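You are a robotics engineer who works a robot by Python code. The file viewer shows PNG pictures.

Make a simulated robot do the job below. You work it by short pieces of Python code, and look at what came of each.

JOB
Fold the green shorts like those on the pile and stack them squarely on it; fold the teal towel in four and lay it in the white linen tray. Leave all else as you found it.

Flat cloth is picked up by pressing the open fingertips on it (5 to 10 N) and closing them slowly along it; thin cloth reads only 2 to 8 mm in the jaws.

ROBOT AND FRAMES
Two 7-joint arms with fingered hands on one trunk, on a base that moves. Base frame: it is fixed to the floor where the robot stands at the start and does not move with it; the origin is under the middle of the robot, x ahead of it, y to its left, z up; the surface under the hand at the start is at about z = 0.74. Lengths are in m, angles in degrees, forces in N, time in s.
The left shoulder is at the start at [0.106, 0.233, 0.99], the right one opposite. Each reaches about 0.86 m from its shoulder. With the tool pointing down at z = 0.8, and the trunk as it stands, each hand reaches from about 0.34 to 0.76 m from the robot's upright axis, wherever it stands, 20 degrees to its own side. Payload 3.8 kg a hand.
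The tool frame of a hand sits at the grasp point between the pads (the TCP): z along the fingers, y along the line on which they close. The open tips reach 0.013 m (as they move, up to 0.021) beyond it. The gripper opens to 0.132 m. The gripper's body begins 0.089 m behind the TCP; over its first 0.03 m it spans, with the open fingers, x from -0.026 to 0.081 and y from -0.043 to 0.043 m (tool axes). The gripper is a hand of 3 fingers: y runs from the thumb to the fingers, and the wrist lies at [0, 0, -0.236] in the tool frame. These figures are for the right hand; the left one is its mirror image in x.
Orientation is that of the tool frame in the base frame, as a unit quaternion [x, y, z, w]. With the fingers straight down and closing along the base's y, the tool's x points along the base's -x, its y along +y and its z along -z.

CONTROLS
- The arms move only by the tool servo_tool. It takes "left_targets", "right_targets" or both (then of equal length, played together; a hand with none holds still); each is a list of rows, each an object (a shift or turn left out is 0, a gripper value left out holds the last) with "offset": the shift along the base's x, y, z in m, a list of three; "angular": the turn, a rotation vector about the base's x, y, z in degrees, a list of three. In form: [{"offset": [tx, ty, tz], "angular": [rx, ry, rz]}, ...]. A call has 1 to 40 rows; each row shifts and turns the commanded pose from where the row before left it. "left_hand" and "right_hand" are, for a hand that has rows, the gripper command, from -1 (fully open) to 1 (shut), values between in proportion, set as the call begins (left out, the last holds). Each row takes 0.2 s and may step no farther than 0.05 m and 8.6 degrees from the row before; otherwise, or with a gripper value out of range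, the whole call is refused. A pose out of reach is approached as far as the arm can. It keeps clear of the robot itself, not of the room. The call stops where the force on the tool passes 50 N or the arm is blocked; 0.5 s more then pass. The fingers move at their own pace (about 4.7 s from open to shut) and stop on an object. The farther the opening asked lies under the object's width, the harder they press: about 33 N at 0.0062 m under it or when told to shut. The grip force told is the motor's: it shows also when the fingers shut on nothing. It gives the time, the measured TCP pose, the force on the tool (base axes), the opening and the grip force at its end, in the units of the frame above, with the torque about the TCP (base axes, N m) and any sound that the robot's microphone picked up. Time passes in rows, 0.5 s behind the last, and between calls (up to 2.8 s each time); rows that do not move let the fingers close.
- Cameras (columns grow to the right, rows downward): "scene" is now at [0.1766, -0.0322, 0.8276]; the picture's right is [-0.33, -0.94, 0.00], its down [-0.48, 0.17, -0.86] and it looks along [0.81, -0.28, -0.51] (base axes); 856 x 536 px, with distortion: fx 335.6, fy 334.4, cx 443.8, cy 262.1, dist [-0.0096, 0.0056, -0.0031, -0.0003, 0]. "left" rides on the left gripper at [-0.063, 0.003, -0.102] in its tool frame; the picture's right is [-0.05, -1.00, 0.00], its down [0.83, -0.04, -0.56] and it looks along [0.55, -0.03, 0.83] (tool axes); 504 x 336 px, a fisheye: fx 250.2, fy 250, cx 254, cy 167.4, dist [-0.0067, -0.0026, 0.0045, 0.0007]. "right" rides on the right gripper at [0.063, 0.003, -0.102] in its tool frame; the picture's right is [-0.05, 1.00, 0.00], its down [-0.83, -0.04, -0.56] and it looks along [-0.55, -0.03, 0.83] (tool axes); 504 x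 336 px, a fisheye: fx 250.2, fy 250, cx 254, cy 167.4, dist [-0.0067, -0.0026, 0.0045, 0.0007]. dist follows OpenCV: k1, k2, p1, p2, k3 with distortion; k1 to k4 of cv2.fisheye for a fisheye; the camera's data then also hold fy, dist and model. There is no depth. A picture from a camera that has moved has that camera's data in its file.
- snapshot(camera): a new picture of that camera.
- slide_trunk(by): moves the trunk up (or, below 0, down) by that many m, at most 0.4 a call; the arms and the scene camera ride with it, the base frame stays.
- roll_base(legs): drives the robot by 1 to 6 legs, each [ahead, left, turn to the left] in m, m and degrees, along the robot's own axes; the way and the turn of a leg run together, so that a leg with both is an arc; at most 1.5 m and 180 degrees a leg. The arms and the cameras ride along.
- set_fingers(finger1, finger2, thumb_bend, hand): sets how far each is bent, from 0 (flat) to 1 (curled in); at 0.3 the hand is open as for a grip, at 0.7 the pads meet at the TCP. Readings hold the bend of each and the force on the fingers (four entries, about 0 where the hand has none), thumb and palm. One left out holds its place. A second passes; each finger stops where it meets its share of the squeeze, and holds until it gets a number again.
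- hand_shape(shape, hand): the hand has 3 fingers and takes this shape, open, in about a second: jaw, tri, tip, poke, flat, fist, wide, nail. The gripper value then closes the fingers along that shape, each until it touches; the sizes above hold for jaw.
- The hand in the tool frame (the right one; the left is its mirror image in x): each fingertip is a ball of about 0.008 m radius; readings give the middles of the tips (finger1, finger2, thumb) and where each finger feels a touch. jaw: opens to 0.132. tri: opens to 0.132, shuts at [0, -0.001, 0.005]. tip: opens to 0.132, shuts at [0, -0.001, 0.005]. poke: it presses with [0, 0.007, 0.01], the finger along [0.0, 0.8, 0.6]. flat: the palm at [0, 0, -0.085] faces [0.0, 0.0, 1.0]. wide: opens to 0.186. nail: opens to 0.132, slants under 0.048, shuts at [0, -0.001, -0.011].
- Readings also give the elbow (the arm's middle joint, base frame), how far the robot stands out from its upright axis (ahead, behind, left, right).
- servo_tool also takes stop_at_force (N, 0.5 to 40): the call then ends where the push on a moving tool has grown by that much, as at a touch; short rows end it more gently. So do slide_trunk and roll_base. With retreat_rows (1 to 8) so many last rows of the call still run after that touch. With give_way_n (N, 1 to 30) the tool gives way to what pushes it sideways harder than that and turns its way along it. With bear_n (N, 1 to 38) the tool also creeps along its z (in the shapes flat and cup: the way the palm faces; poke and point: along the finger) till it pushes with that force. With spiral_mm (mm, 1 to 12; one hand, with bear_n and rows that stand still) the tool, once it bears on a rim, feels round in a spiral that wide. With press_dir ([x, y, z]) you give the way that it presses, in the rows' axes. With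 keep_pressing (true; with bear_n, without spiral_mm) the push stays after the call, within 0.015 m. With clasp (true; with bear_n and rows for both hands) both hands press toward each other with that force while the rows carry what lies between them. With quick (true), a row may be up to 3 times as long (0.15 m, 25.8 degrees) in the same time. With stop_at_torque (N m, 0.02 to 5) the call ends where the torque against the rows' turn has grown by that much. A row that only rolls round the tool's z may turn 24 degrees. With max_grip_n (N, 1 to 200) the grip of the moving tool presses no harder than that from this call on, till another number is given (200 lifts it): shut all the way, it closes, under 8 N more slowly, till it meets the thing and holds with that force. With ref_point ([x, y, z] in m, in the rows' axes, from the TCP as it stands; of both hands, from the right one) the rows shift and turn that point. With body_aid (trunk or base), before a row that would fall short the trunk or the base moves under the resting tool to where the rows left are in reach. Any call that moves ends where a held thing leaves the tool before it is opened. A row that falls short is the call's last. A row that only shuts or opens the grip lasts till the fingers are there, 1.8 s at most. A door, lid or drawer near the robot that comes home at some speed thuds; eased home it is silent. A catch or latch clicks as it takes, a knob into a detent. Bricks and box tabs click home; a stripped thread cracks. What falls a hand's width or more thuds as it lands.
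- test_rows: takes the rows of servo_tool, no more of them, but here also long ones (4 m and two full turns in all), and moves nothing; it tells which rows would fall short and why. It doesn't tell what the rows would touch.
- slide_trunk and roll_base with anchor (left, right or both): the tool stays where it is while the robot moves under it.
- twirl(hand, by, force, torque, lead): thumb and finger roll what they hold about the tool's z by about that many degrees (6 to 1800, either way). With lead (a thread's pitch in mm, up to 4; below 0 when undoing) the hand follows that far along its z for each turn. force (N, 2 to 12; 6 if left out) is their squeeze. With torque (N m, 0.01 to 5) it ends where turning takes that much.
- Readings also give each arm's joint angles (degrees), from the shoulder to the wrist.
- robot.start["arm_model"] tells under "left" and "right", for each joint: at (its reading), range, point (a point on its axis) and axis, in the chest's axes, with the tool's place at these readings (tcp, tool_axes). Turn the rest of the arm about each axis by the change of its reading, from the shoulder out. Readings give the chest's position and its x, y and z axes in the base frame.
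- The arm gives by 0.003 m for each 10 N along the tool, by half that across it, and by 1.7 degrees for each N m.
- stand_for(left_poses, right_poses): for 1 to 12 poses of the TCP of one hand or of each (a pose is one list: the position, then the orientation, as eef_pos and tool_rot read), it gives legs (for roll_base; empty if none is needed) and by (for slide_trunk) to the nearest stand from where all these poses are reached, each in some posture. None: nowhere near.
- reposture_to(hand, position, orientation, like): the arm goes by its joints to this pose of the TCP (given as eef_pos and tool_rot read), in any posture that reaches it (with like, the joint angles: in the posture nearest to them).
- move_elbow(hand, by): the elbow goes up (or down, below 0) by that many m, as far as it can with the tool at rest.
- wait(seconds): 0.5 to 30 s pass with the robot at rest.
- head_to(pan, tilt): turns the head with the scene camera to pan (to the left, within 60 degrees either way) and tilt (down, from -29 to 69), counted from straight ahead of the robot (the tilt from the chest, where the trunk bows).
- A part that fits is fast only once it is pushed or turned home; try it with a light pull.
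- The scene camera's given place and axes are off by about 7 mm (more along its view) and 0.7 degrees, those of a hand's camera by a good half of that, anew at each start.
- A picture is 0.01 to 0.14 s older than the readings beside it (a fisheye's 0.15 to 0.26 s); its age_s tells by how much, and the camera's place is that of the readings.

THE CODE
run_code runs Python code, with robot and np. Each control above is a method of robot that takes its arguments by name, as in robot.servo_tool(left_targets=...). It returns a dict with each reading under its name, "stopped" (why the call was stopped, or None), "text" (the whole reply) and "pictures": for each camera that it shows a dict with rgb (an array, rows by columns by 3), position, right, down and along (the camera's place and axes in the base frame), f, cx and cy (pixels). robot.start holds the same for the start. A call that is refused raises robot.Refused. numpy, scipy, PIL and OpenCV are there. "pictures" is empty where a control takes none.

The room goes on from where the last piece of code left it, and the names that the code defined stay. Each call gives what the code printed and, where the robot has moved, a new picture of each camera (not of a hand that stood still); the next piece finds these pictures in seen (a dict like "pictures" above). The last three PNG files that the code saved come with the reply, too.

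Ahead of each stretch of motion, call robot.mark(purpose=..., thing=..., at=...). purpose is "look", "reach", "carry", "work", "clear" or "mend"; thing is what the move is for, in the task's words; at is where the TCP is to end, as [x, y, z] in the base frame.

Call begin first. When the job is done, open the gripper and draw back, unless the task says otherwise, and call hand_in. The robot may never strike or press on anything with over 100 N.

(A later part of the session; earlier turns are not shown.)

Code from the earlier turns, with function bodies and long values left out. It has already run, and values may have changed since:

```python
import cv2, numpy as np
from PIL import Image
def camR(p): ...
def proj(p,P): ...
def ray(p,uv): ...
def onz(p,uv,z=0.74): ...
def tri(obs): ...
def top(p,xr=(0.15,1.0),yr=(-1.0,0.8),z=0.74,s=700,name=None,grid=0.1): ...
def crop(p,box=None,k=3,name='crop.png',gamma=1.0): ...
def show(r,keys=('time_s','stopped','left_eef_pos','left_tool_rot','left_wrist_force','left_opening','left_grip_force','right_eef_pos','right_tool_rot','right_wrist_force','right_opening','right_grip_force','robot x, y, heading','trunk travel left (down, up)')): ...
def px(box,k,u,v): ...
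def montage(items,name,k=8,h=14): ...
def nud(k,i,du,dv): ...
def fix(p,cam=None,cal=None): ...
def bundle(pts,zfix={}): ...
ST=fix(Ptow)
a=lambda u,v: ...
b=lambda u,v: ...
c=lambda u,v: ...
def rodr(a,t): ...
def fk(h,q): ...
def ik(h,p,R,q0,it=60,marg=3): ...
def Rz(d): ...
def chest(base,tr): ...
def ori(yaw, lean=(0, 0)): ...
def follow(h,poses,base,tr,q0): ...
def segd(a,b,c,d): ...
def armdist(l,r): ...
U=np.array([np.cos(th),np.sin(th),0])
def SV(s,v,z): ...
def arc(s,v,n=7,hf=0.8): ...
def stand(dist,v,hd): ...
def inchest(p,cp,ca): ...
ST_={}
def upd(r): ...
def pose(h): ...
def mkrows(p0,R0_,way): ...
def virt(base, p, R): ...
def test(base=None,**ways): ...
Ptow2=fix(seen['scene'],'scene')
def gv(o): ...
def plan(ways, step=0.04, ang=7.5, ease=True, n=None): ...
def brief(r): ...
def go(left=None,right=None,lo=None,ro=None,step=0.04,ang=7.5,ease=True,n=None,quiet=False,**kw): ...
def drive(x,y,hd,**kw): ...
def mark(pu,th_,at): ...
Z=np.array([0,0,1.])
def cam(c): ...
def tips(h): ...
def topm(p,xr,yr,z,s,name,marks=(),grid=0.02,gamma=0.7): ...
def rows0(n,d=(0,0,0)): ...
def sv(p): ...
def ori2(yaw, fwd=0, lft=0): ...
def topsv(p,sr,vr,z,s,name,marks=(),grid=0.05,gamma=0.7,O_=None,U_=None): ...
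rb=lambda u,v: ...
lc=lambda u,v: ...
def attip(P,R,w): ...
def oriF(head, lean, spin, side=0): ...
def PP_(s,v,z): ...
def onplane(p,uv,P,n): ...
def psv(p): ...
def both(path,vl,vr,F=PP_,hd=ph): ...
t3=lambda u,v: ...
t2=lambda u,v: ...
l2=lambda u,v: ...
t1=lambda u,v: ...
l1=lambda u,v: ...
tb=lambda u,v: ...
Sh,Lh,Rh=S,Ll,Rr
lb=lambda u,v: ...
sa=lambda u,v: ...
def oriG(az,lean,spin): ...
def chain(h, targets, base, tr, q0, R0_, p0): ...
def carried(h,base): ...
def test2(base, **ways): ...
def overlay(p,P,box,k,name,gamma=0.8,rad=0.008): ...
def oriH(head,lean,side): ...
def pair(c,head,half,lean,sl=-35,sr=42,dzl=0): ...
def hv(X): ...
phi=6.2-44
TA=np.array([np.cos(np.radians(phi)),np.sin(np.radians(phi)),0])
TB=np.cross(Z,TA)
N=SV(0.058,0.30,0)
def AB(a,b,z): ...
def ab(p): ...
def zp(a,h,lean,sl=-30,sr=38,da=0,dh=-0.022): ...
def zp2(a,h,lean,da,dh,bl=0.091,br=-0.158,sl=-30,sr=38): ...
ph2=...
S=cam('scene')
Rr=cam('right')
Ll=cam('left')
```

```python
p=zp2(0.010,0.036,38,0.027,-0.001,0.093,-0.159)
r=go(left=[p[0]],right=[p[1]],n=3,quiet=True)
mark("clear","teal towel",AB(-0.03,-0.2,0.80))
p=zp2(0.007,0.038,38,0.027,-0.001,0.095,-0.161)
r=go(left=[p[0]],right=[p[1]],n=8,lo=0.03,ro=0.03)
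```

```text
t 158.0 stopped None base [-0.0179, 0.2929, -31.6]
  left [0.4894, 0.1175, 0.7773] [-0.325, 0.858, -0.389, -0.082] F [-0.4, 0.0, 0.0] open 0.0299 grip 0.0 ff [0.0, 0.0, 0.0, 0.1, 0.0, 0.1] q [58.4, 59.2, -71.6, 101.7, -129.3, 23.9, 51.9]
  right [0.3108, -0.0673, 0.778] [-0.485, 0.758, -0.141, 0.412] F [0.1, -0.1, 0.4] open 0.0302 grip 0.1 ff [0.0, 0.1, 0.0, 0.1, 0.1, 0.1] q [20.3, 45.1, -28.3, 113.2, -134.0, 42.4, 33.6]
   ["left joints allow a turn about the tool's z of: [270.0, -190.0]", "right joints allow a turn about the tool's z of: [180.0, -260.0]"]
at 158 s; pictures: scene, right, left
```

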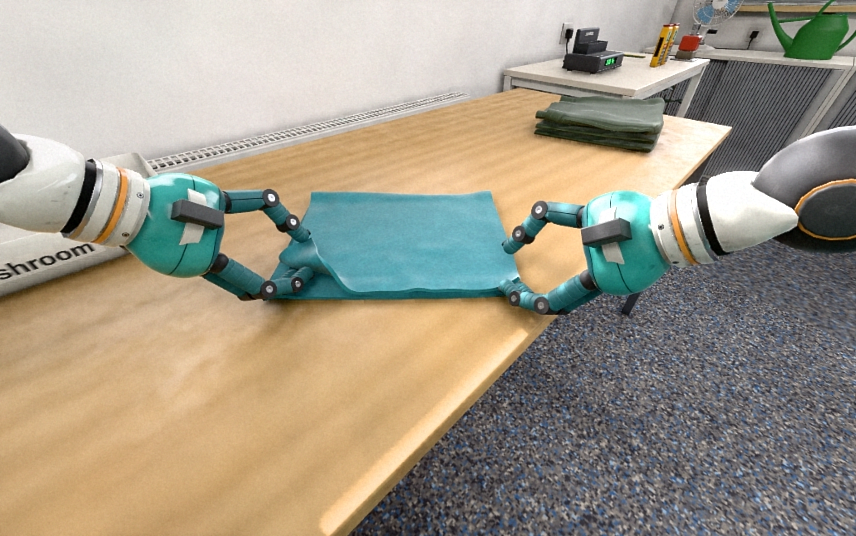

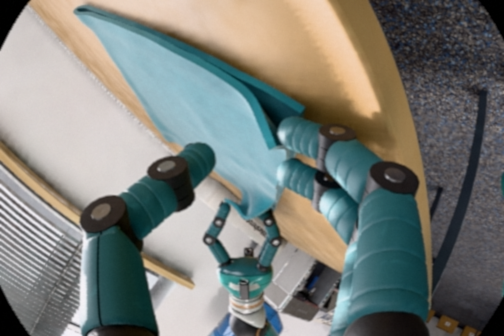

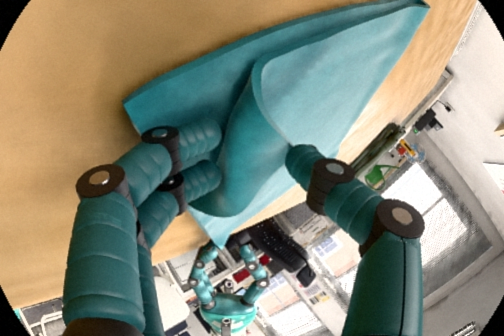

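```python
print([ab(t) for t in tips('left')],[ab(t) for t in tips('right')])
wl=[(AB(0.005,0.122,0.780),oriH(phi,34,-27)),(AB(-0.035,0.16,0.782),oriH(phi,30,-24)),(AB(-0.03,0.18,0.85),oriH(phi,20,-15))]
wr=[(AB(-0.012,-0.182,0.784),oriH(phi,35,36)),(AB(-0.025,-0.205,0.80),oriH(phi,30,30)),(AB(-0.01,-0.215,0.87),oriH(phi,20,20))]
print(test2(None,left=wl,right=wr))
r=go(left=wl,right=wr,step=0.018,ang=6)
```

```text
[array([0.0228, 0.1026, 0.7549]), array([0.0152, 0.0817, 0.7639]), array([0.0559, 0.0925, 0.789 ])] [array([-0.0043, -0.1661,  0.7543]), array([-0.012 , -0.149 ,  0.7674]), array([ 0.0274, -0.1582,  0.7897])]
every row is in reach
t 160.8 stopped None base [-0.0179, 0.2929, -31.6]
  left [0.4911, 0.2243, 0.8503] [-0.409, 0.887, -0.211, -0.037] F [-0.4, -0.5, -0.2] open 0.0299 grip 0.1 ff [0.0, 0.0, 0.1, 0.0, 0.0, 0.0] q [70.8, 75.7, -72.4, 117.3, -108.2, 50.5, 53.9]
  right [0.2641, -0.0999, 0.8704] [-0.455, 0.857, -0.08, 0.227] F [0.1, -0.1, 0.0] open 0.0302 grip 0.1 ff [0.0, 0.0, 0.0, 0.0, 0.1, 0.0] q [36.1, 54.3, -23.1, 125.0, -122.8, 82.8, 56.7]
   ["left joints allow a turn about the tool's z of: [230.0, -120.0]", "right joints allow a turn about the tool's z of: [150.0, -250.0]"]
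at 161 s; pictures: scene, right, left
```

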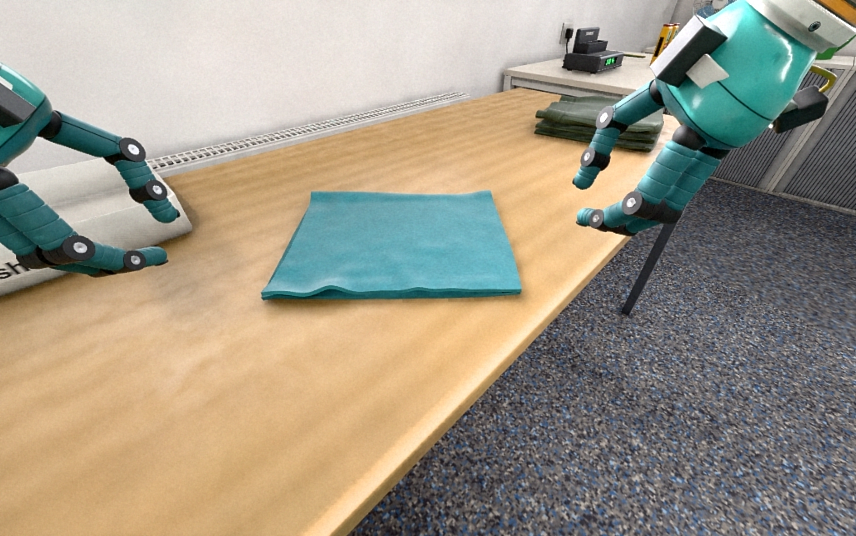

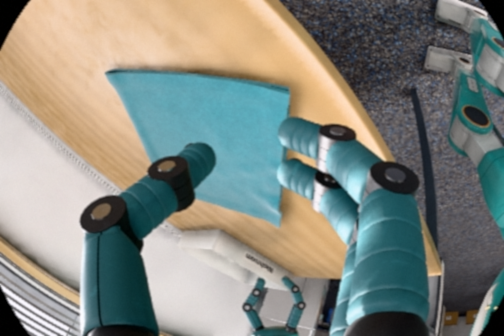

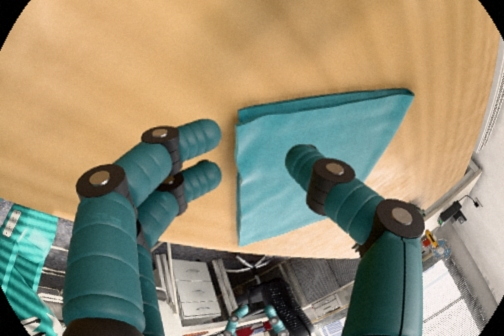

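```python
S=cam('scene'); Rr=cam('right'); Ll=cam('left')
topsv(S,(-0.05,0.3),(-0.22,0.18),0.750,2000,'a.png',O_=N,U_=TA,grid=0.02)
b2=stand(0.28,0.21,18)
R2=oriF(phi+90,0,90); gL=AB(0.042,-0.02,0.755); gR=AB(0.205,-0.02,0.755)
for h,g in (('left',gL),('right',gR)):
    p0,R0_=carried(h,b2); print(sv(p0),[(x[0].round(),round(x[1]*1000)) for x in chain(h,[(g,R2)],b2,0.18,ST_[h+'_joint angles'],R0_,p0)])
print(test2(b2,left=[(gL+0.08*Z,R2),(gL,R2)],right=[(gR+0.08*Z,R2),(gR,R2)]))
for d_,tr in ((0.2,0.03),(0.2,0.06),(0.18,0.06),(0.17,0.09)):
    bt=stand(d_,0.559,6.2)
    seq=[(SV(0.53,0.64,0.96),oriF(6.2,40,90)),(SV(0.55,0.64,0.88),oriF(6.2,40,90)),(SV(0.49,0.64,0.825),oriF(6.2,27,90)),(SV(0.44,0.64,0.78),oriF(6.2,12,90))]
    print(d_,tr,[(x[0][3].round(),round(x[1]*1000)) for x in follow('left',seq,bt,tr,[100,40,-75,60,-100,70,50])])
```

```text
[0.038  0.5099 0.8503] [(array([  79.,   16.,  -77.,   71., -108.,   79.,  106.]), 0)]
[0.0958 0.1184 0.8704] [(array([  64.,   35.,  -54.,   68., -117.,   85.,    5.]), 0)]
every row is in reach
0.2 0.03 [(np.float64(30.0), 0), (np.float64(11.0), 0), (np.float64(37.0), 0), (np.float64(29.0), 0)]
0.2 0.06 [(np.float64(22.0), 0), (np.float64(25.0), 17), (np.float64(24.0), 0), (np.float64(5.0), 5)]
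0.18 0.06 [(np.float64(41.0), 0), (np.float64(30.0), 0), (np.float64(42.0), 0), (np.float64(35.0), 0)]
0.17 0.09 [(np.float64(42.0), 0), (np.float64(27.0), 0), (np.float64(40.0), 0), (np.float64(30.0), 0)]
at 161 s; pictures: scene, a.png
```

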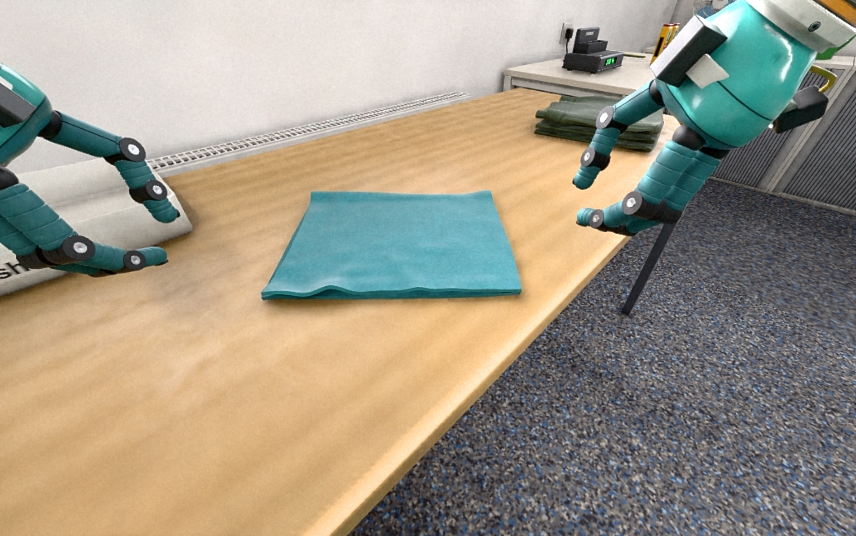

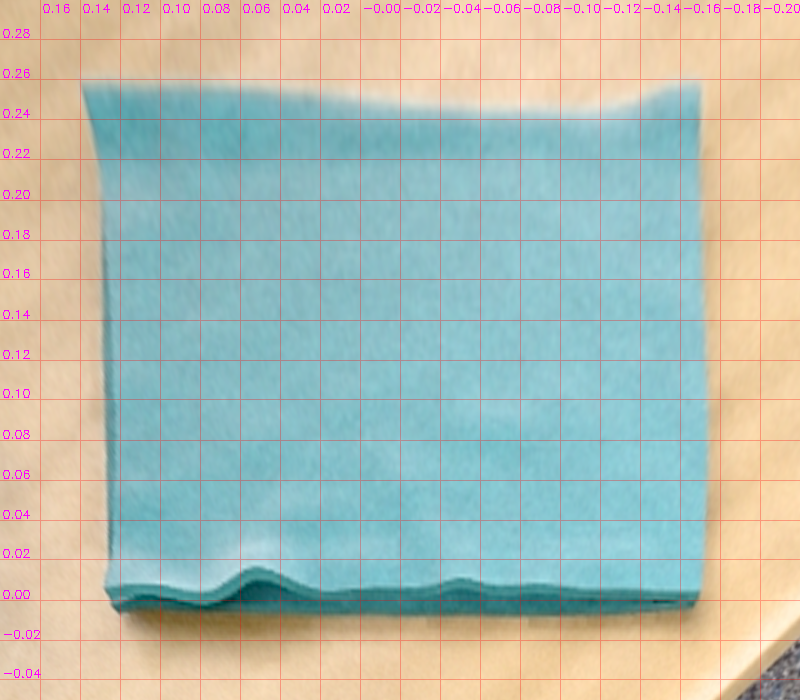

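```python
gL=AB(0.042,-0.022,0.755); gR=AB(0.203,-0.020,0.755)
mark("reach","teal towel",gL)
r=drive(*b2)
wl=[(gL+0.075*Z+0.05*np.array([0,1,0]),oriF(phi+90-10,0,90)),(gL+0.02*Z,R2)]; wr=[(gR+0.085*Z-0.02*U,oriF(phi+90-10,0,90)),(gR+0.02*Z,R2)]
t=test2(None,left=wl,right=wr); print(t)
if 'every row' in t: r=go(left=wl,right=wr,lo=0.052,ro=0.052)
```

```text
t 165.0 stopped None base [-0.0207, -0.0822, 18.7]
  left [0.3612, 0.2676, 0.8498] [0.747, -0.629, 0.208, -0.056] F [-0.2, -0.4, -0.3] open 0.0299 grip 0.1 ff [0.0, 0.0, 0.0, 0.0, 0.0, 0.0] q [70.6, 75.8, -72.4, 117.4, -108.4, 50.2, 53.9]
  right [0.465, -0.1143, 0.8704] [0.776, -0.583, -0.024, -0.239] F [0.2, 0.0, -0.4] open 0.0302 grip 0.2 ff [0.0, 0.1, 0.2, 0.1, 0.0, 0.1] q [36.1, 54.3, -23.1, 125.1, -122.9, 82.8, 56.7]
every row is in reach
t 167.3 stopped None base [-0.0206, -0.0822, 18.7]
  left [0.4243, 0.0203, 0.7749] [0.947, -0.322, 0.0, 0.001] F [-0.2, -0.3, 0.1] open 0.0516 grip 0.1 ff [0.0, 0.0, 0.0, 0.1, 0.1, 0.1] q [83.8, 19.1, -77.7, 77.1, -106.6, 80.3, 109.2]
  right [0.5521, -0.0767, 0.775] [0.946, -0.323, 0.0, 0.001] F [-0.1, 0.3, 0.3] open 0.0519 grip 0.0 ff [0.0, 0.1, 0.1, 0.0, 0.0, 0.0] q [64.8, 37.9, -49.0, 75.4, -118.4, 90.6, 8.9]
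   ["left joints allow a turn about the tool's z of: [280.0, -90.0]", "right joints allow a turn about the tool's z of: [180.0, -180.0]"]
at 167 s; pictures: scene, right, left
```

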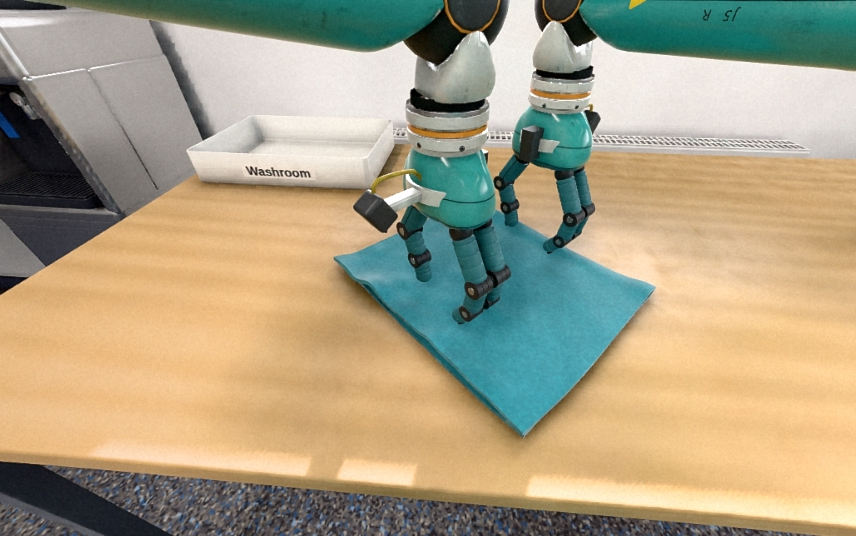

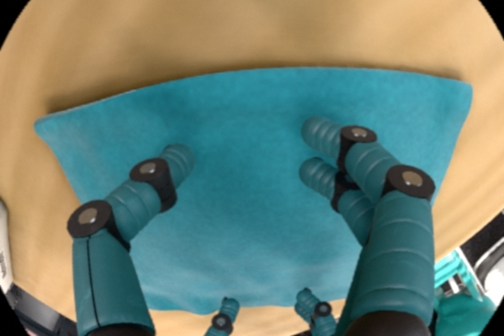

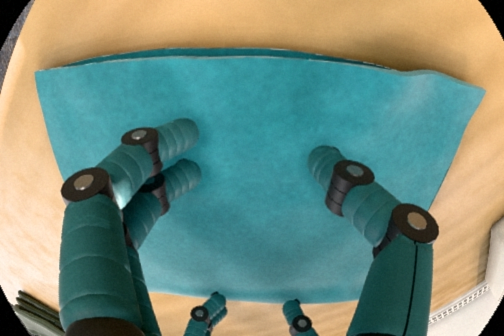

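```python
S=cam('scene'); Rr=cam('right'); Ll=cam('left')
for z in (0.75,0.757):
    print(z,'L',ab(onz(Ll,(35,72),z)[0]),ab(onz(Ll,(486,90),z)[0]),'R',ab(onz(Rr,(33,124),z)[0]),ab(onz(Rr,(472,86),z)[0]))
    print('   S',[ab(onz(S,uv,z)[0]) for uv in ((334,258),(524,435),(656,287))])
print(ab(tri([(Ll,(35,72)),(S,(524,433))])[0]),ab(tri([(Ll,(486,90)),(S,(334,258))])[0]),ab(tri([(Rr,(472,86)),(S,(656,287))])[0]))
print(ab(pose('left')[0]),ab(pose('right')[0]))
```

```text
0.75 L [-0.0032 -0.1608  0.75  ] [-0.0109  0.1382  0.75  ] R [0.2234 0.1439 0.75  ] [ 0.2361 -0.1754  0.75  ]
   S [array([-0.0028,  0.132 ,  0.75  ]), array([ 0.0005, -0.1695,  0.75  ]), array([ 0.2544, -0.1673,  0.75  ])]
0.757 L [-0.0042 -0.1529  0.757 ] [-0.0115  0.129   0.757 ] R [0.2256 0.1347 0.757 ] [ 0.2376 -0.1674  0.757 ]
   S [array([-0.0061,  0.1229,  0.757 ]), array([-0.0029, -0.1706,  0.757 ]), array([ 0.2444, -0.1686,  0.757 ])]
[ 0.0003 -0.1673  0.7461] [-0.013   0.1048  0.7732] [ 0.2387 -0.1678  0.759 ]
[ 0.0426 -0.0222  0.7749] [ 0.203  -0.0205  0.775 ]
at 167 s; pictures: none, as the robot has not moved
```

```python
mark("work","teal towel",gL)
dl=0.0045*TB; dr=0.003*TB
r=upd(robot.servo_tool(left_targets=rows0(3,dl/3-0.004*Z)+rows0(4),right_targets=rows0(3,dr/3-0.004*Z)+rows0(4),bear_n=9)); brief(r)
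r=upd(robot.servo_tool(left_targets=rows0(10),right_targets=rows0(10),left_hand=1,right_hand=1,bear_n=9)); brief(r)
```

```text
t 169.2 stopped None base [-0.0207, -0.0823, 18.7]
  left [0.4256, 0.0225, 0.7574] [0.946, -0.324, 0.0, 0.002] F [-1.3, -0.2, 8.7] open 0.0525 grip 0.0 ff [0.1, 0.0, 0.0, 0.1, 0.0, 0.0] q [82.5, 18.1, -78.5, 74.5, -107.4, 78.6, 107.4]
  right [0.5539, -0.0737, 0.7572] [0.946, -0.325, -0.001, 0.002] F [-1.5, -1.7, 9.0] open 0.0513 grip 0.1 ff [0.0, 0.1, 0.0, 0.0, 0.1, 0.0] q [64.6, 36.2, -50.0, 71.9, -119.2, 88.3, 7.7]
   ["left joints allow a turn about the tool's z of: [280.0, -90.0]", "right joints allow a turn about the tool's z of: [180.0, -180.0]"]
t 174.1 stopped None base [-0.0206, -0.0823, 18.7]
  left [0.4273, 0.0228, 0.7567] [0.946, -0.326, 0.002, 0.001] F [1.1, -2.1, 8.6] open 0.0064 grip 33.1 ff [0.1, 0.0, 0.0, 0.0, 0.0, 0.0] q [82.5, 18.1, -78.5, 74.3, -107.6, 78.4, 107.3]
  right [0.5536, -0.0736, 0.7572] [0.946, -0.324, 0.0, 0.001] F [-3.5, -0.6, 9.8] open 0.0067 grip 33.4 ff [0.0, 0.0, 0.0, 0.0, 0.0, 0.1] q [64.5, 36.3, -50.1, 72.2, -119.2, 88.2, 7.8]
   ["left joints allow a turn about the tool's z of: [280.0, -90.0]", "right joints allow a turn about the tool's z of: [180.0, -180.0]"]
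at 174 s; pictures: scene, right, left
```

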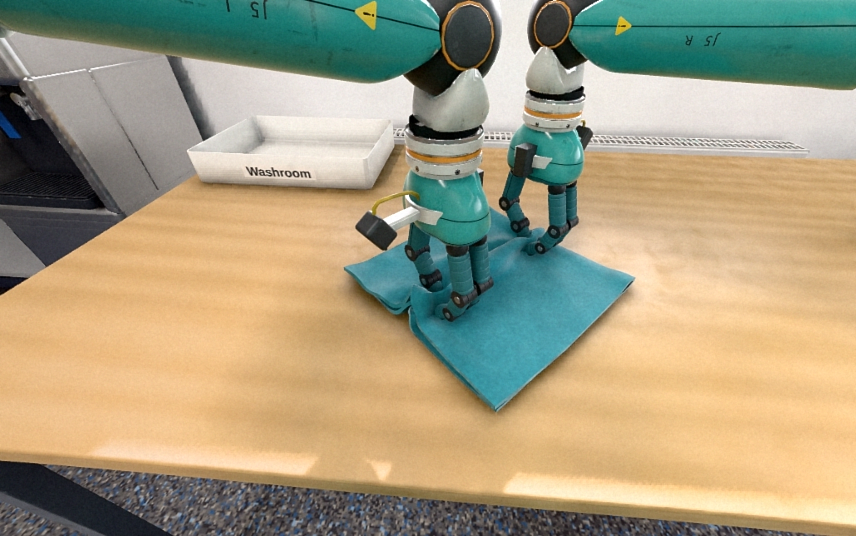

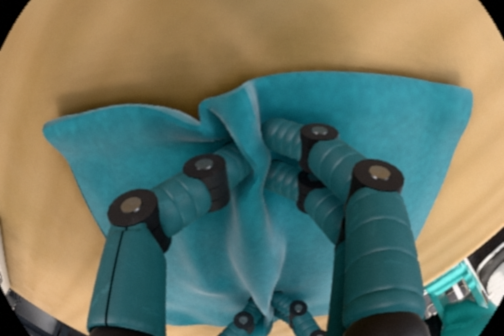

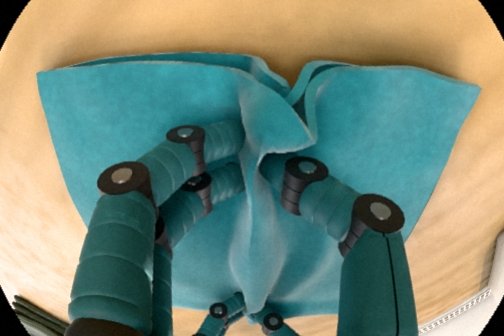

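```python
pl,pr=pose('left')[0],pose('right')[0]; c0=(pl+pr)/2; half=np.linalg.norm((pl-pr)[:2])/2; print(half)
def pr2(c,head,lean):
    n=np.array([-np.sin(np.radians(head)),np.cos(np.radians(head)),0]); R=oriF(head,lean,90)
    return (np.array(c)+half*n,R),(np.array(c)-half*n,R)
cur=ST_['robot x, y, heading']; f=Rz(cur[2])[:,0]; cF=np.array([cur[0],cur[1],1.07])+0.63*f
ps=[pr2(c0+0.09*Z,52.5,0),pr2(c0+0.18*Z,50,3),pr2((c0+cF)/2*np.array([1,1,0])+1.02*Z,34,12),pr2(cF,cur[2],20)]
t=test2(None,left=[p[0] for p in ps],right=[p[1] for p in ps]); print(t)
if 'every row' in t:
    mark("work","teal towel",ps[-1][0][0])
    r=go(left=[p[0] for p in ps],right=[p[1] for p in ps],step=0.025,ang=5)
    r=upd(robot.head_to(pan=0,tilt=22))
```

```text
0.07944282535257666
every row is in reach
t 178.5 stopped None base [-0.0206, -0.0823, 18.7]
  left [0.5498, 0.1965, 1.0659] [0.802, -0.571, 0.1, -0.144] F [0.0, -1.1, -0.7] open 0.0058 grip 33.3 ff [0.1, 0.0, 0.0, 0.0, 0.0, 0.0] q [105.6, 40.1, -66.8, 72.7, -101.4, 89.3, 55.1]
  right [0.602, 0.0445, 1.066] [0.802, -0.571, 0.103, -0.142] F [-0.2, 0.7, -0.5] open 0.0061 grip 32.7 ff [0.1, 0.1, 0.1, 0.1, 0.0, 0.0] q [96.5, 35.1, -48.6, 72.7, -115.5, 99.7, 50.7]
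   ["left joints allow a turn about the tool's z of: [220.0, -120.0]", "right joints allow a turn about the tool's z of: [130.0, -220.0]"]
at 180 s; pictures: scene, right, left
```

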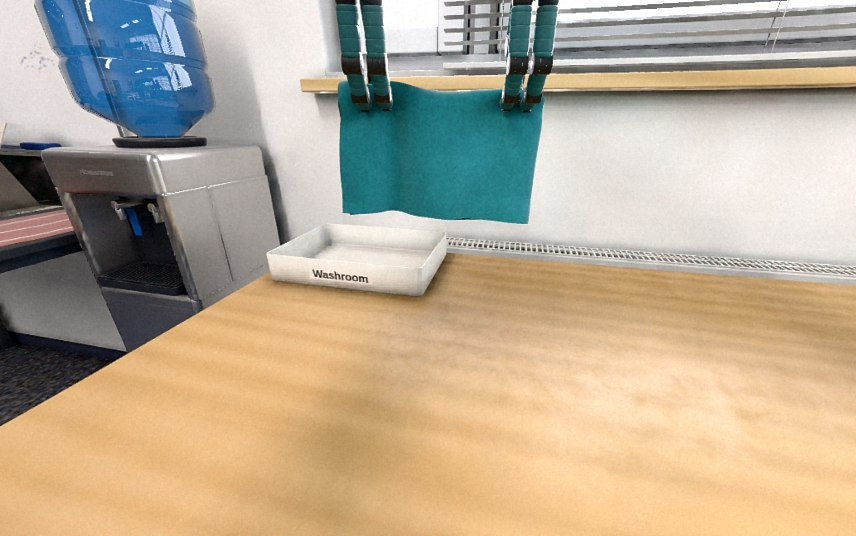

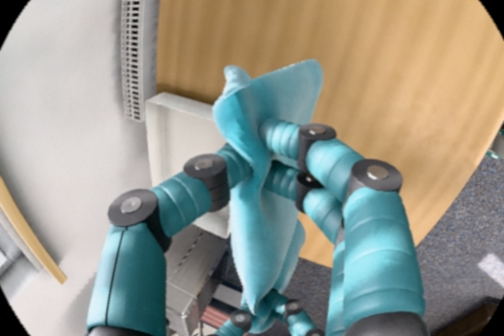

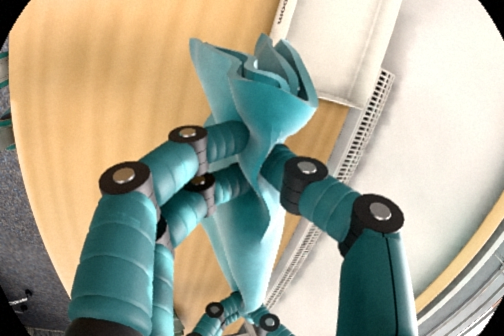

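```python
crop(Rh,(360,0,504,140),6,'a.png',0.7)
bh=np.array([-0.1147,0.1688,0])
for uv in ((376,16),(388,64),(392,20)):
    print(uv,Rz(-5.4)@(onz(Rh,uv,0.03)[0]-bh))
print('table leg foot',sv(onz(ST,(327,532),0)[0]),sv(onz(Ptow2,(316,490),0)[0]))
S=cam('scene'); pl,pr=pose('left')[0],pose('right')[0]; mid=(pl+pr)/2; nrm=f; e=np.cross(Z,f)
for off in (0,-0.02): print([hv(onplane(S,uv,mid+off*nrm,nrm)[0])[1:] for uv in ((343,213),(528,223),(338,90),(545,95))])
```

```text
(376, 16) [ 0.0806 -0.088   0.03  ]
(388, 64) [0.0787 0.1264 0.03  ]
(392, 20) [ 0.0136 -0.0574  0.03  ]
table leg foot [-0.0837  0.7159  0.    ] [-0.0828  0.7199  0.    ]
[array([0.1256, 0.9354]), array([-0.112 ,  0.9235]), array([0.116 , 1.0754]), array([-0.1156,  1.0724])]
[array([0.1197, 0.9405]), array([-0.1066,  0.9292]), array([0.1106, 1.0738]), array([-0.1101,  1.071 ])]
at 180 s; pictures: a.png
```

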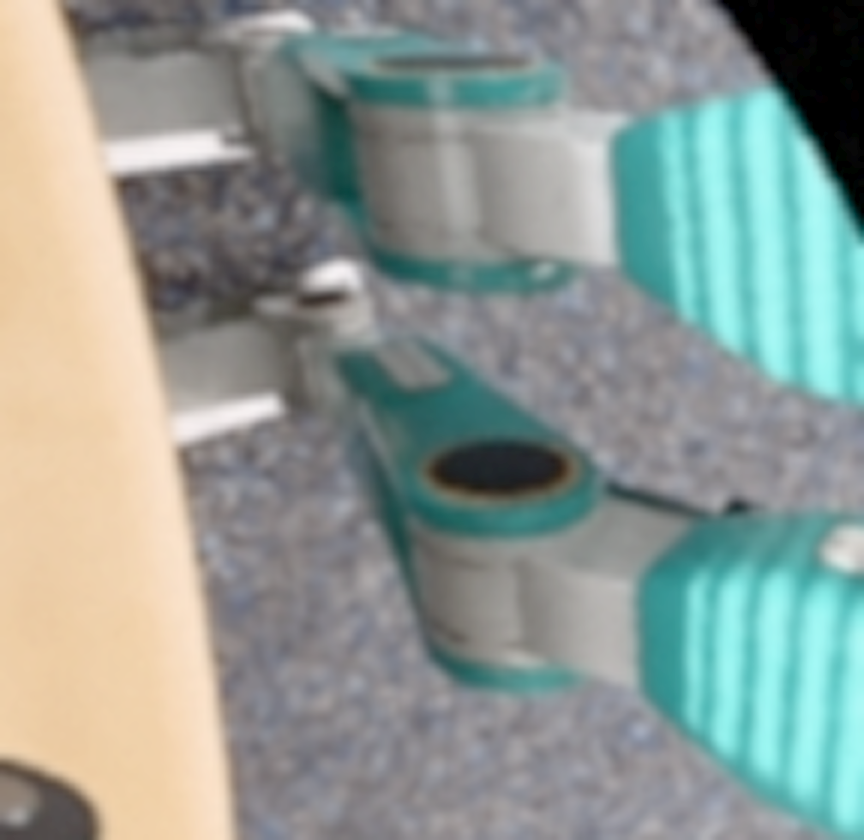

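```python
bt=stand(0.185,0.525,9)
mark("carry","teal towel",SV(0.44,0.635,0.78))
r=drive(*bt)
print(sv(pose('left')[0]),sv(pose('right')[0]),sv(list(r['robot x, y, heading'][:2])+[0]))
```

```text
t 186.9 stopped stopped in leg 1: the robot was blocked (the scanner: something stands in the base's way); the commanded pose is now the measured one base [0.0393, 0.2331, 9.4]
  left [0.6431, 0.4107, 1.0655] [0.753, -0.634, 0.111, -0.136] F [0.2, -1.1, -0.3] open 0.0058 grip 32.7 ff [0.1, 0.1, 0.0, 0.0, 0.0, 0.1] q [105.6, 40.1, -66.8, 72.7, -101.4, 89.3, 55.2]
  right [0.6699, 0.2521, 1.0653] [0.753, -0.635, 0.114, -0.133] F [-0.2, 0.8, -0.5] open 0.0061 grip 32.2 ff [0.1, 0.0, 0.0, 0.0, 0.0, 0.0] q [96.4, 35.1, -48.6, 72.7, -115.5, 99.7, 50.6]
   ['stops so far: 1', "stopped in leg 1: the robot was blocked (the scanner: something stands in the base's way); the commanded pose is now the measured one"]
[0.3329 0.619  1.0655] [0.3424 0.4584 1.0653] [-0.2866  0.5076  0.    ]
at 187 s; pictures: scene, right, left
```

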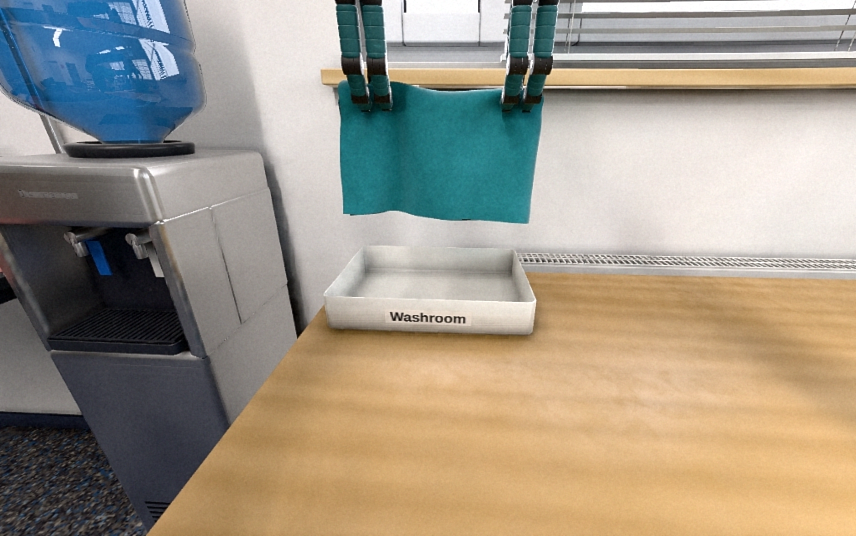

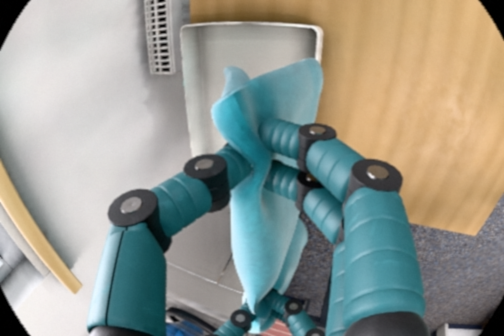

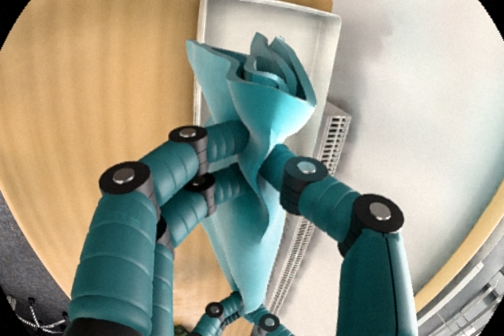

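```python
S=cam('scene'); Rr=cam('right'); Ll=cam('left')
im=np.hstack([topsv(p,(0.3,0.64),(0.36,0.76),0.802,1300,None,gamma=1.6,grid=0.04) for p in (S,Rr,Ll)]); Image.fromarray(im).save('a.png')
im=np.hstack([topsv(p,(0.3,0.64),(0.36,0.76),0.745,1300,None,gamma=1.6,grid=0.04) for p in (S,Rr,Ll)]); Image.fromarray(im).save('b.png')
vc=0.559-0.006
for tr in (0.06,0.04):
  for h,sg in (('left',1),('right',-1)):
    seq=[(SV(0.5,vc+sg*half,0.95),oriF(6.2,38,90)),(SV(0.545,vc+sg*half,0.885),oriF(6.2,42,90)),(SV(0.49,vc+sg*half,0.835),oriF(6.2,29,90)),(SV(0.44,vc+sg*half,0.782),oriF(6.2,14,90))]
    print(tr,h,[(x[0][3].round(),round(x[1]*1000)) for x in follow(h,seq,ST_['robot x, y, heading'],tr,ST_[h+'_joint angles'])])
```

```text
0.06 left [(np.float64(49.0), 0), (np.float64(29.0), 0), (np.float64(39.0), 0), (np.float64(32.0), 0)]
0.06 right [(np.float64(50.0), 0), (np.float64(34.0), 0), (np.float64(42.0), 0), (np.float64(36.0), 0)]
0.04 left [(np.float64(51.0), 0), (np.float64(36.0), 0), (np.float64(44.0), 0), (np.float64(39.0), 0)]
0.04 right [(np.float64(53.0), 0), (np.float64(39.0), 0), (np.float64(47.0), 0), (np.float64(42.0), 0)]
at 187 s; pictures: a.png, b.png
```

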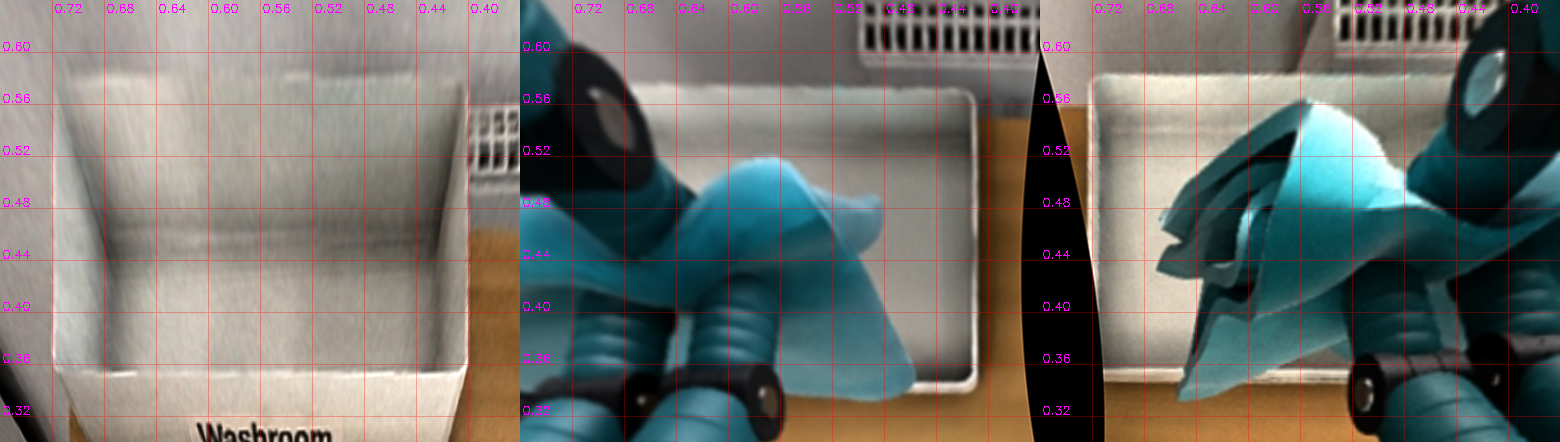

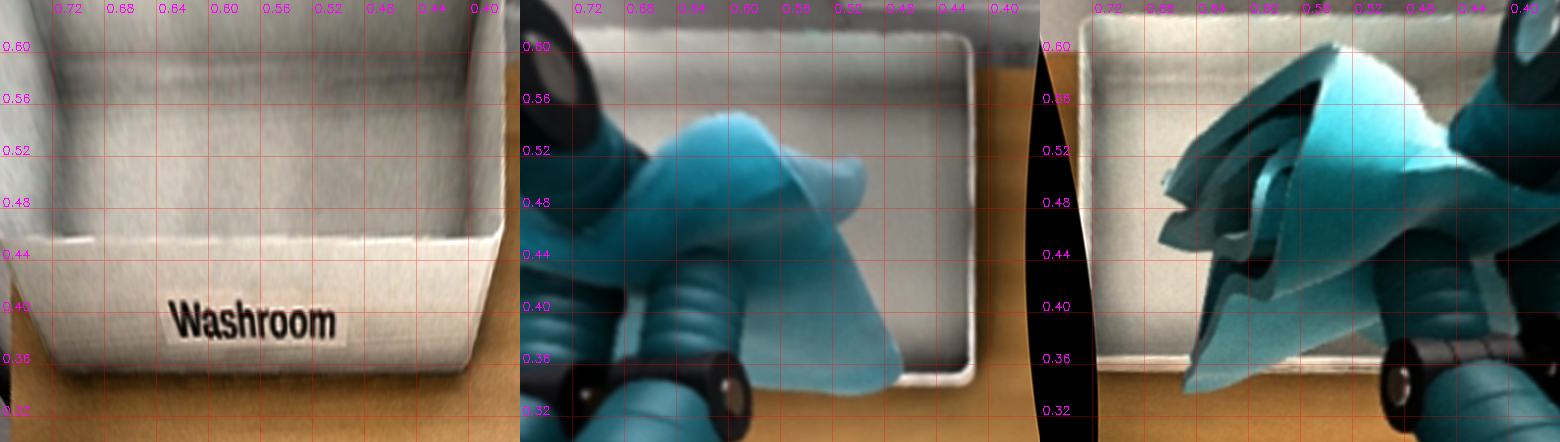

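```python
vc=0.562-0.006
def tp(s,z,lean): return pr2(SV(s,vc,z),6.2,lean)
p=tp(0.47,1.068,35)
t=test2(None,left=[p[0]],right=[p[1]]); print(t)
if 'every row' in t:
    r=go(left=[p[0]],right=[p[1]],step=0.025,ang=4,quiet=True)
    r=upd(robot.slide_trunk(by=-0.13)); brief(r)
    print(sv(pose('left')[0]),sv(pose('right')[0]))
```

```text
every row is in reach
t 194.0 stopped None base [0.0392, 0.2331, 9.4]
  left [0.7777, 0.4421, 0.9395] [0.71, -0.637, 0.201, -0.223] F [0.0, -0.4, -0.4] open 0.0058 grip 33.6 ff [0.0, 0.0, 0.0, 0.0, 0.1, 0.1] q [120.3, 42.2, -64.4, 63.7, -115.3, 77.5, 45.2]
  right [0.7945, 0.2843, 0.9401] [0.709, -0.638, 0.202, -0.224] F [0.2, 0.2, -0.9] open 0.0064 grip 32.9 ff [0.0, 0.1, 0.1, 0.0, 0.1, 0.1] q [118.4, 37.3, -57.9, 63.5, -124.3, 84.9, 52.2]
   ['stops so far: 1']
[0.4701 0.6356 0.9395] [0.4698 0.477  0.9401]
at 194 s; pictures: scene, right, left
```

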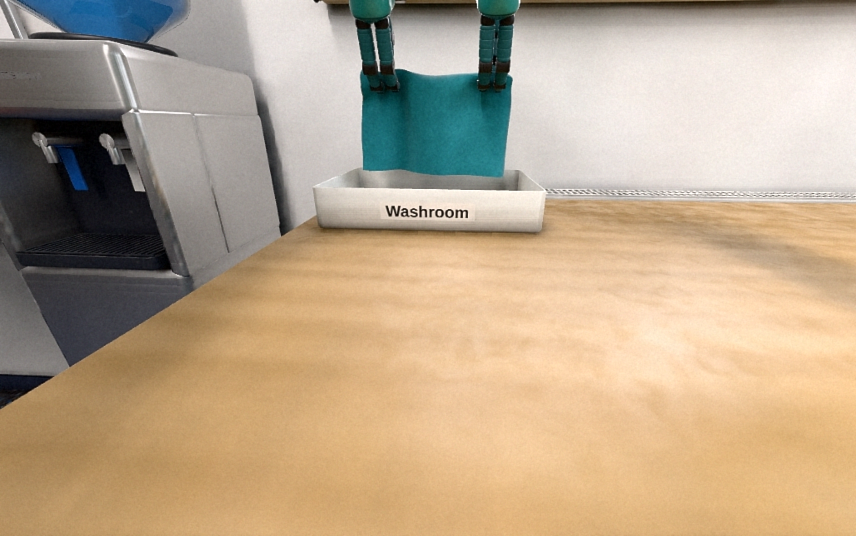

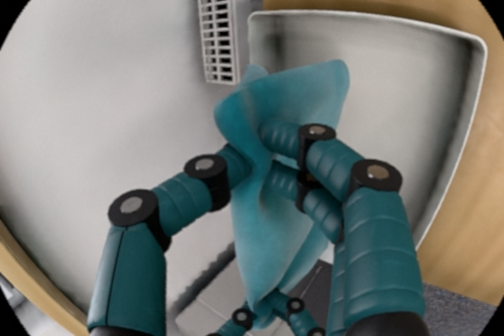

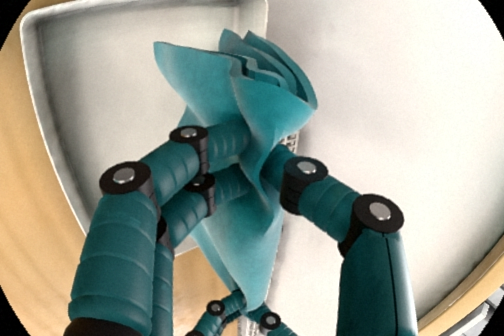

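```python
S=cam('scene'); Rr=cam('right'); Ll=cam('left')
for n,o in (('nearL',[(S,(363,168)),(Ll,(154,42))]),('nearR',[(S,(503,176)),(Rr,(345,61))])):
    X,er=tri(o); print(n,sv(X),er)
for z in (0.81,0.825): print(z,'farL',sv(onz(Ll,(224,29),z)[0]),sv(onz(Ll,(248,31),z)[0]),'farR',sv(onz(Rr,(250,65),z)[0]))
print('rim',sv(onz(Ll,(22,18),0.802)[0]),sv(onz(Rr,(486,38),0.802)[0]),sv(onz(Rr,(251,13),0.802)[0]))
crop(Ll,(130,0,340,200),4,'a.png',0.8); crop(Rr,(190,30,380,230),4,'b.png',0.7)
```

```text
nearL [0.4631 0.6785 0.8147] [0.0033355555270720475, 0.00333555552707211]
nearR [0.4622 0.4488 0.8067] [0.0034404111547802494, 0.0034404111547802737]
0.81 farL [0.5281 0.6882 0.81  ] [0.5544 0.6861 0.81  ] farR [0.5627 0.466  0.81  ]
0.825 farL [0.52  0.689 0.825] [0.5444 0.687  0.825 ] farR [0.5515 0.4625 0.825 ]
rim [0.3569 0.7233 0.802 ] [0.3456 0.407  0.802 ] [0.5633 0.41   0.802 ]
at 194 s; pictures: a.png, b.png
```

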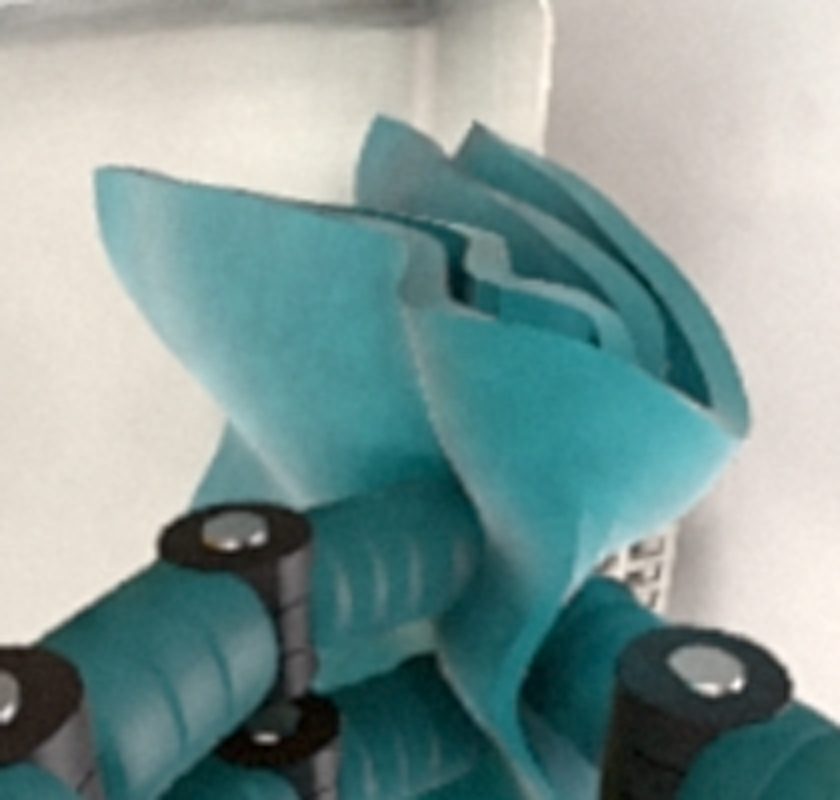

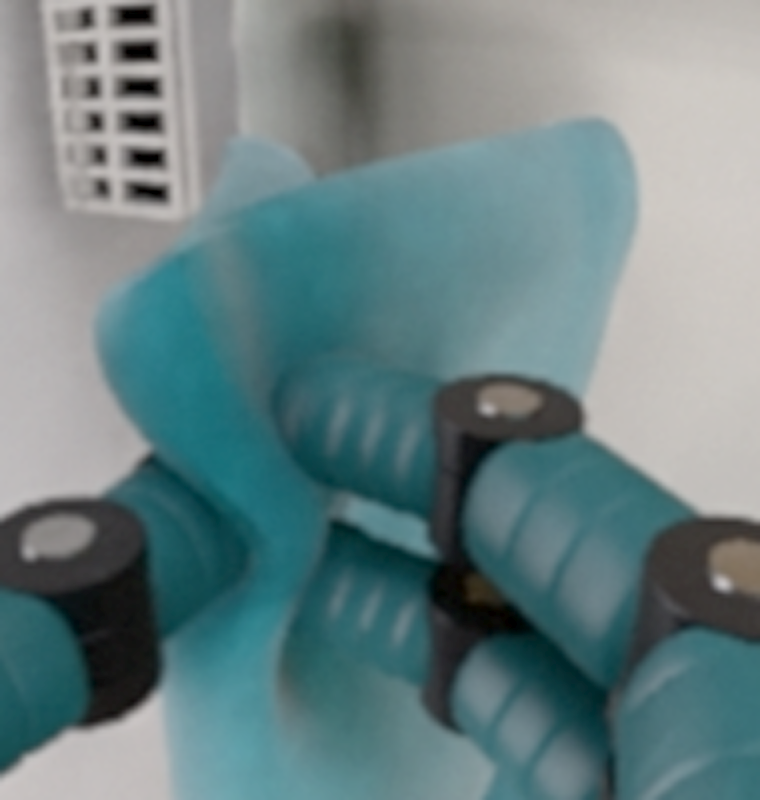

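```python
path=[(0.485,0.908,36),(0.525,0.900,40),(0.548,0.892,42),(0.528,0.877,38),(0.498,0.858,31),(0.47,0.835,23)]
endp=[(0.445,0.81,16),(0.428,0.79,11)]
ps=[tp(*x) for x in path]; pe=[tp(*x) for x in endp]
t=test2(None,left=[p[0] for p in ps+pe],right=[p[1] for p in ps+pe]); print(t)
if 'every row' in t:
    mark("carry","teal towel",pe[-1][0][0])
    r=go(left=[p[0] for p in ps],right=[p[1] for p in ps],step=0.013,ang=4)
```

```text
every row is in reach
t 200.7 stopped None base [0.0393, 0.2331, 9.4]
  left [0.7773, 0.4422, 0.8336] [0.731, -0.653, 0.135, -0.148] F [0.0, -0.6, -0.4] open 0.0058 grip 33.1 ff [0.2, 0.0, 0.0, 0.0, 0.1, 0.0] q [115.2, 33.7, -64.9, 47.6, -111.0, 76.4, 36.3]
  right [0.7948, 0.2844, 0.833] [0.732, -0.652, 0.132, -0.149] F [-0.2, 0.0, -0.3] open 0.0061 grip 32.7 ff [0.0, 0.0, 0.0, 0.1, 0.1, 0.0] q [113.5, 30.2, -58.5, 48.2, -119.5, 81.4, 43.8]
   ["left joints allow a turn about the tool's z of: [210.0, -140.0]", "right joints allow a turn about the tool's z of: [140.0, -220.0]", 'stops so far: 1']
at 201 s; pictures: scene, right, left
```

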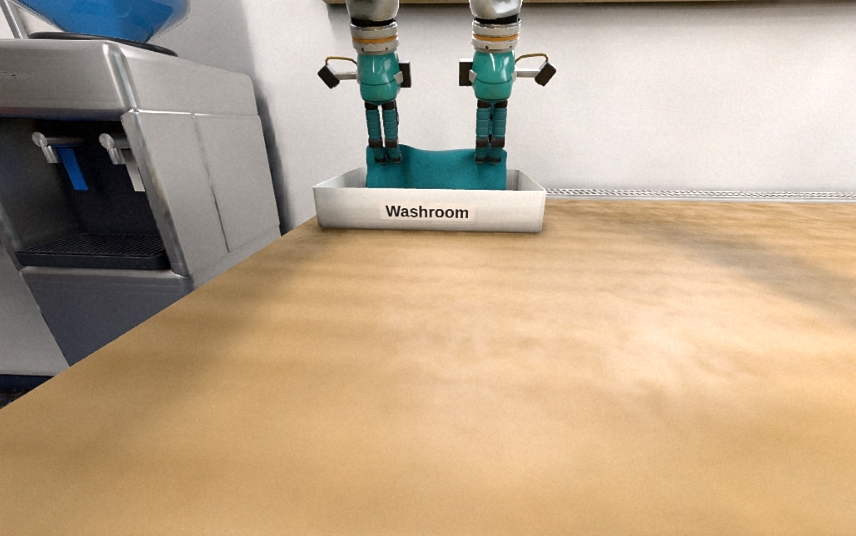

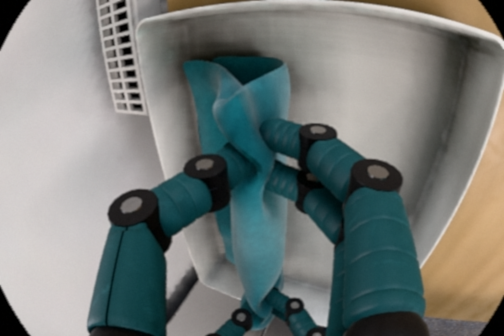

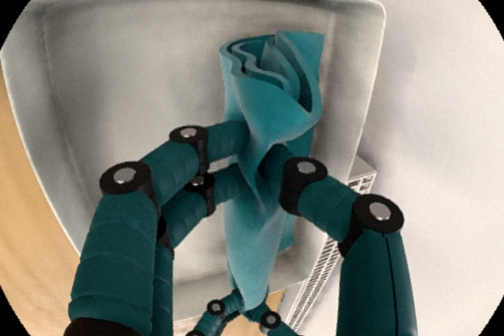

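```python
S=cam('scene'); Rr=cam('right'); Ll=cam('left')
crop(Ll,(190,10,350,170),6,'a.png',0.6); crop(Rr,(160,35,320,195),6,'b.png',0.5)
for z in (0.75,0.76): print(z,sv(onz(Ll,(322,33),z)[0]),sv(onz(Ll,(277,33),z)[0]),sv(onz(Rr,(183,62),z)[0]),sv(onz(Rr,(213,58),z)[0]))
```

```text
0.75 [0.5678 0.6927 0.75  ] [0.5252 0.689  0.75  ] [0.5697 0.4505 0.75  ] [0.5374 0.4479 0.75  ]
0.76 [0.5599 0.6931 0.76  ] [0.5198 0.6896 0.76  ] [0.5614 0.4485 0.76  ] [0.5309 0.446  0.76  ]
at 201 s; pictures: a.png, b.png
```

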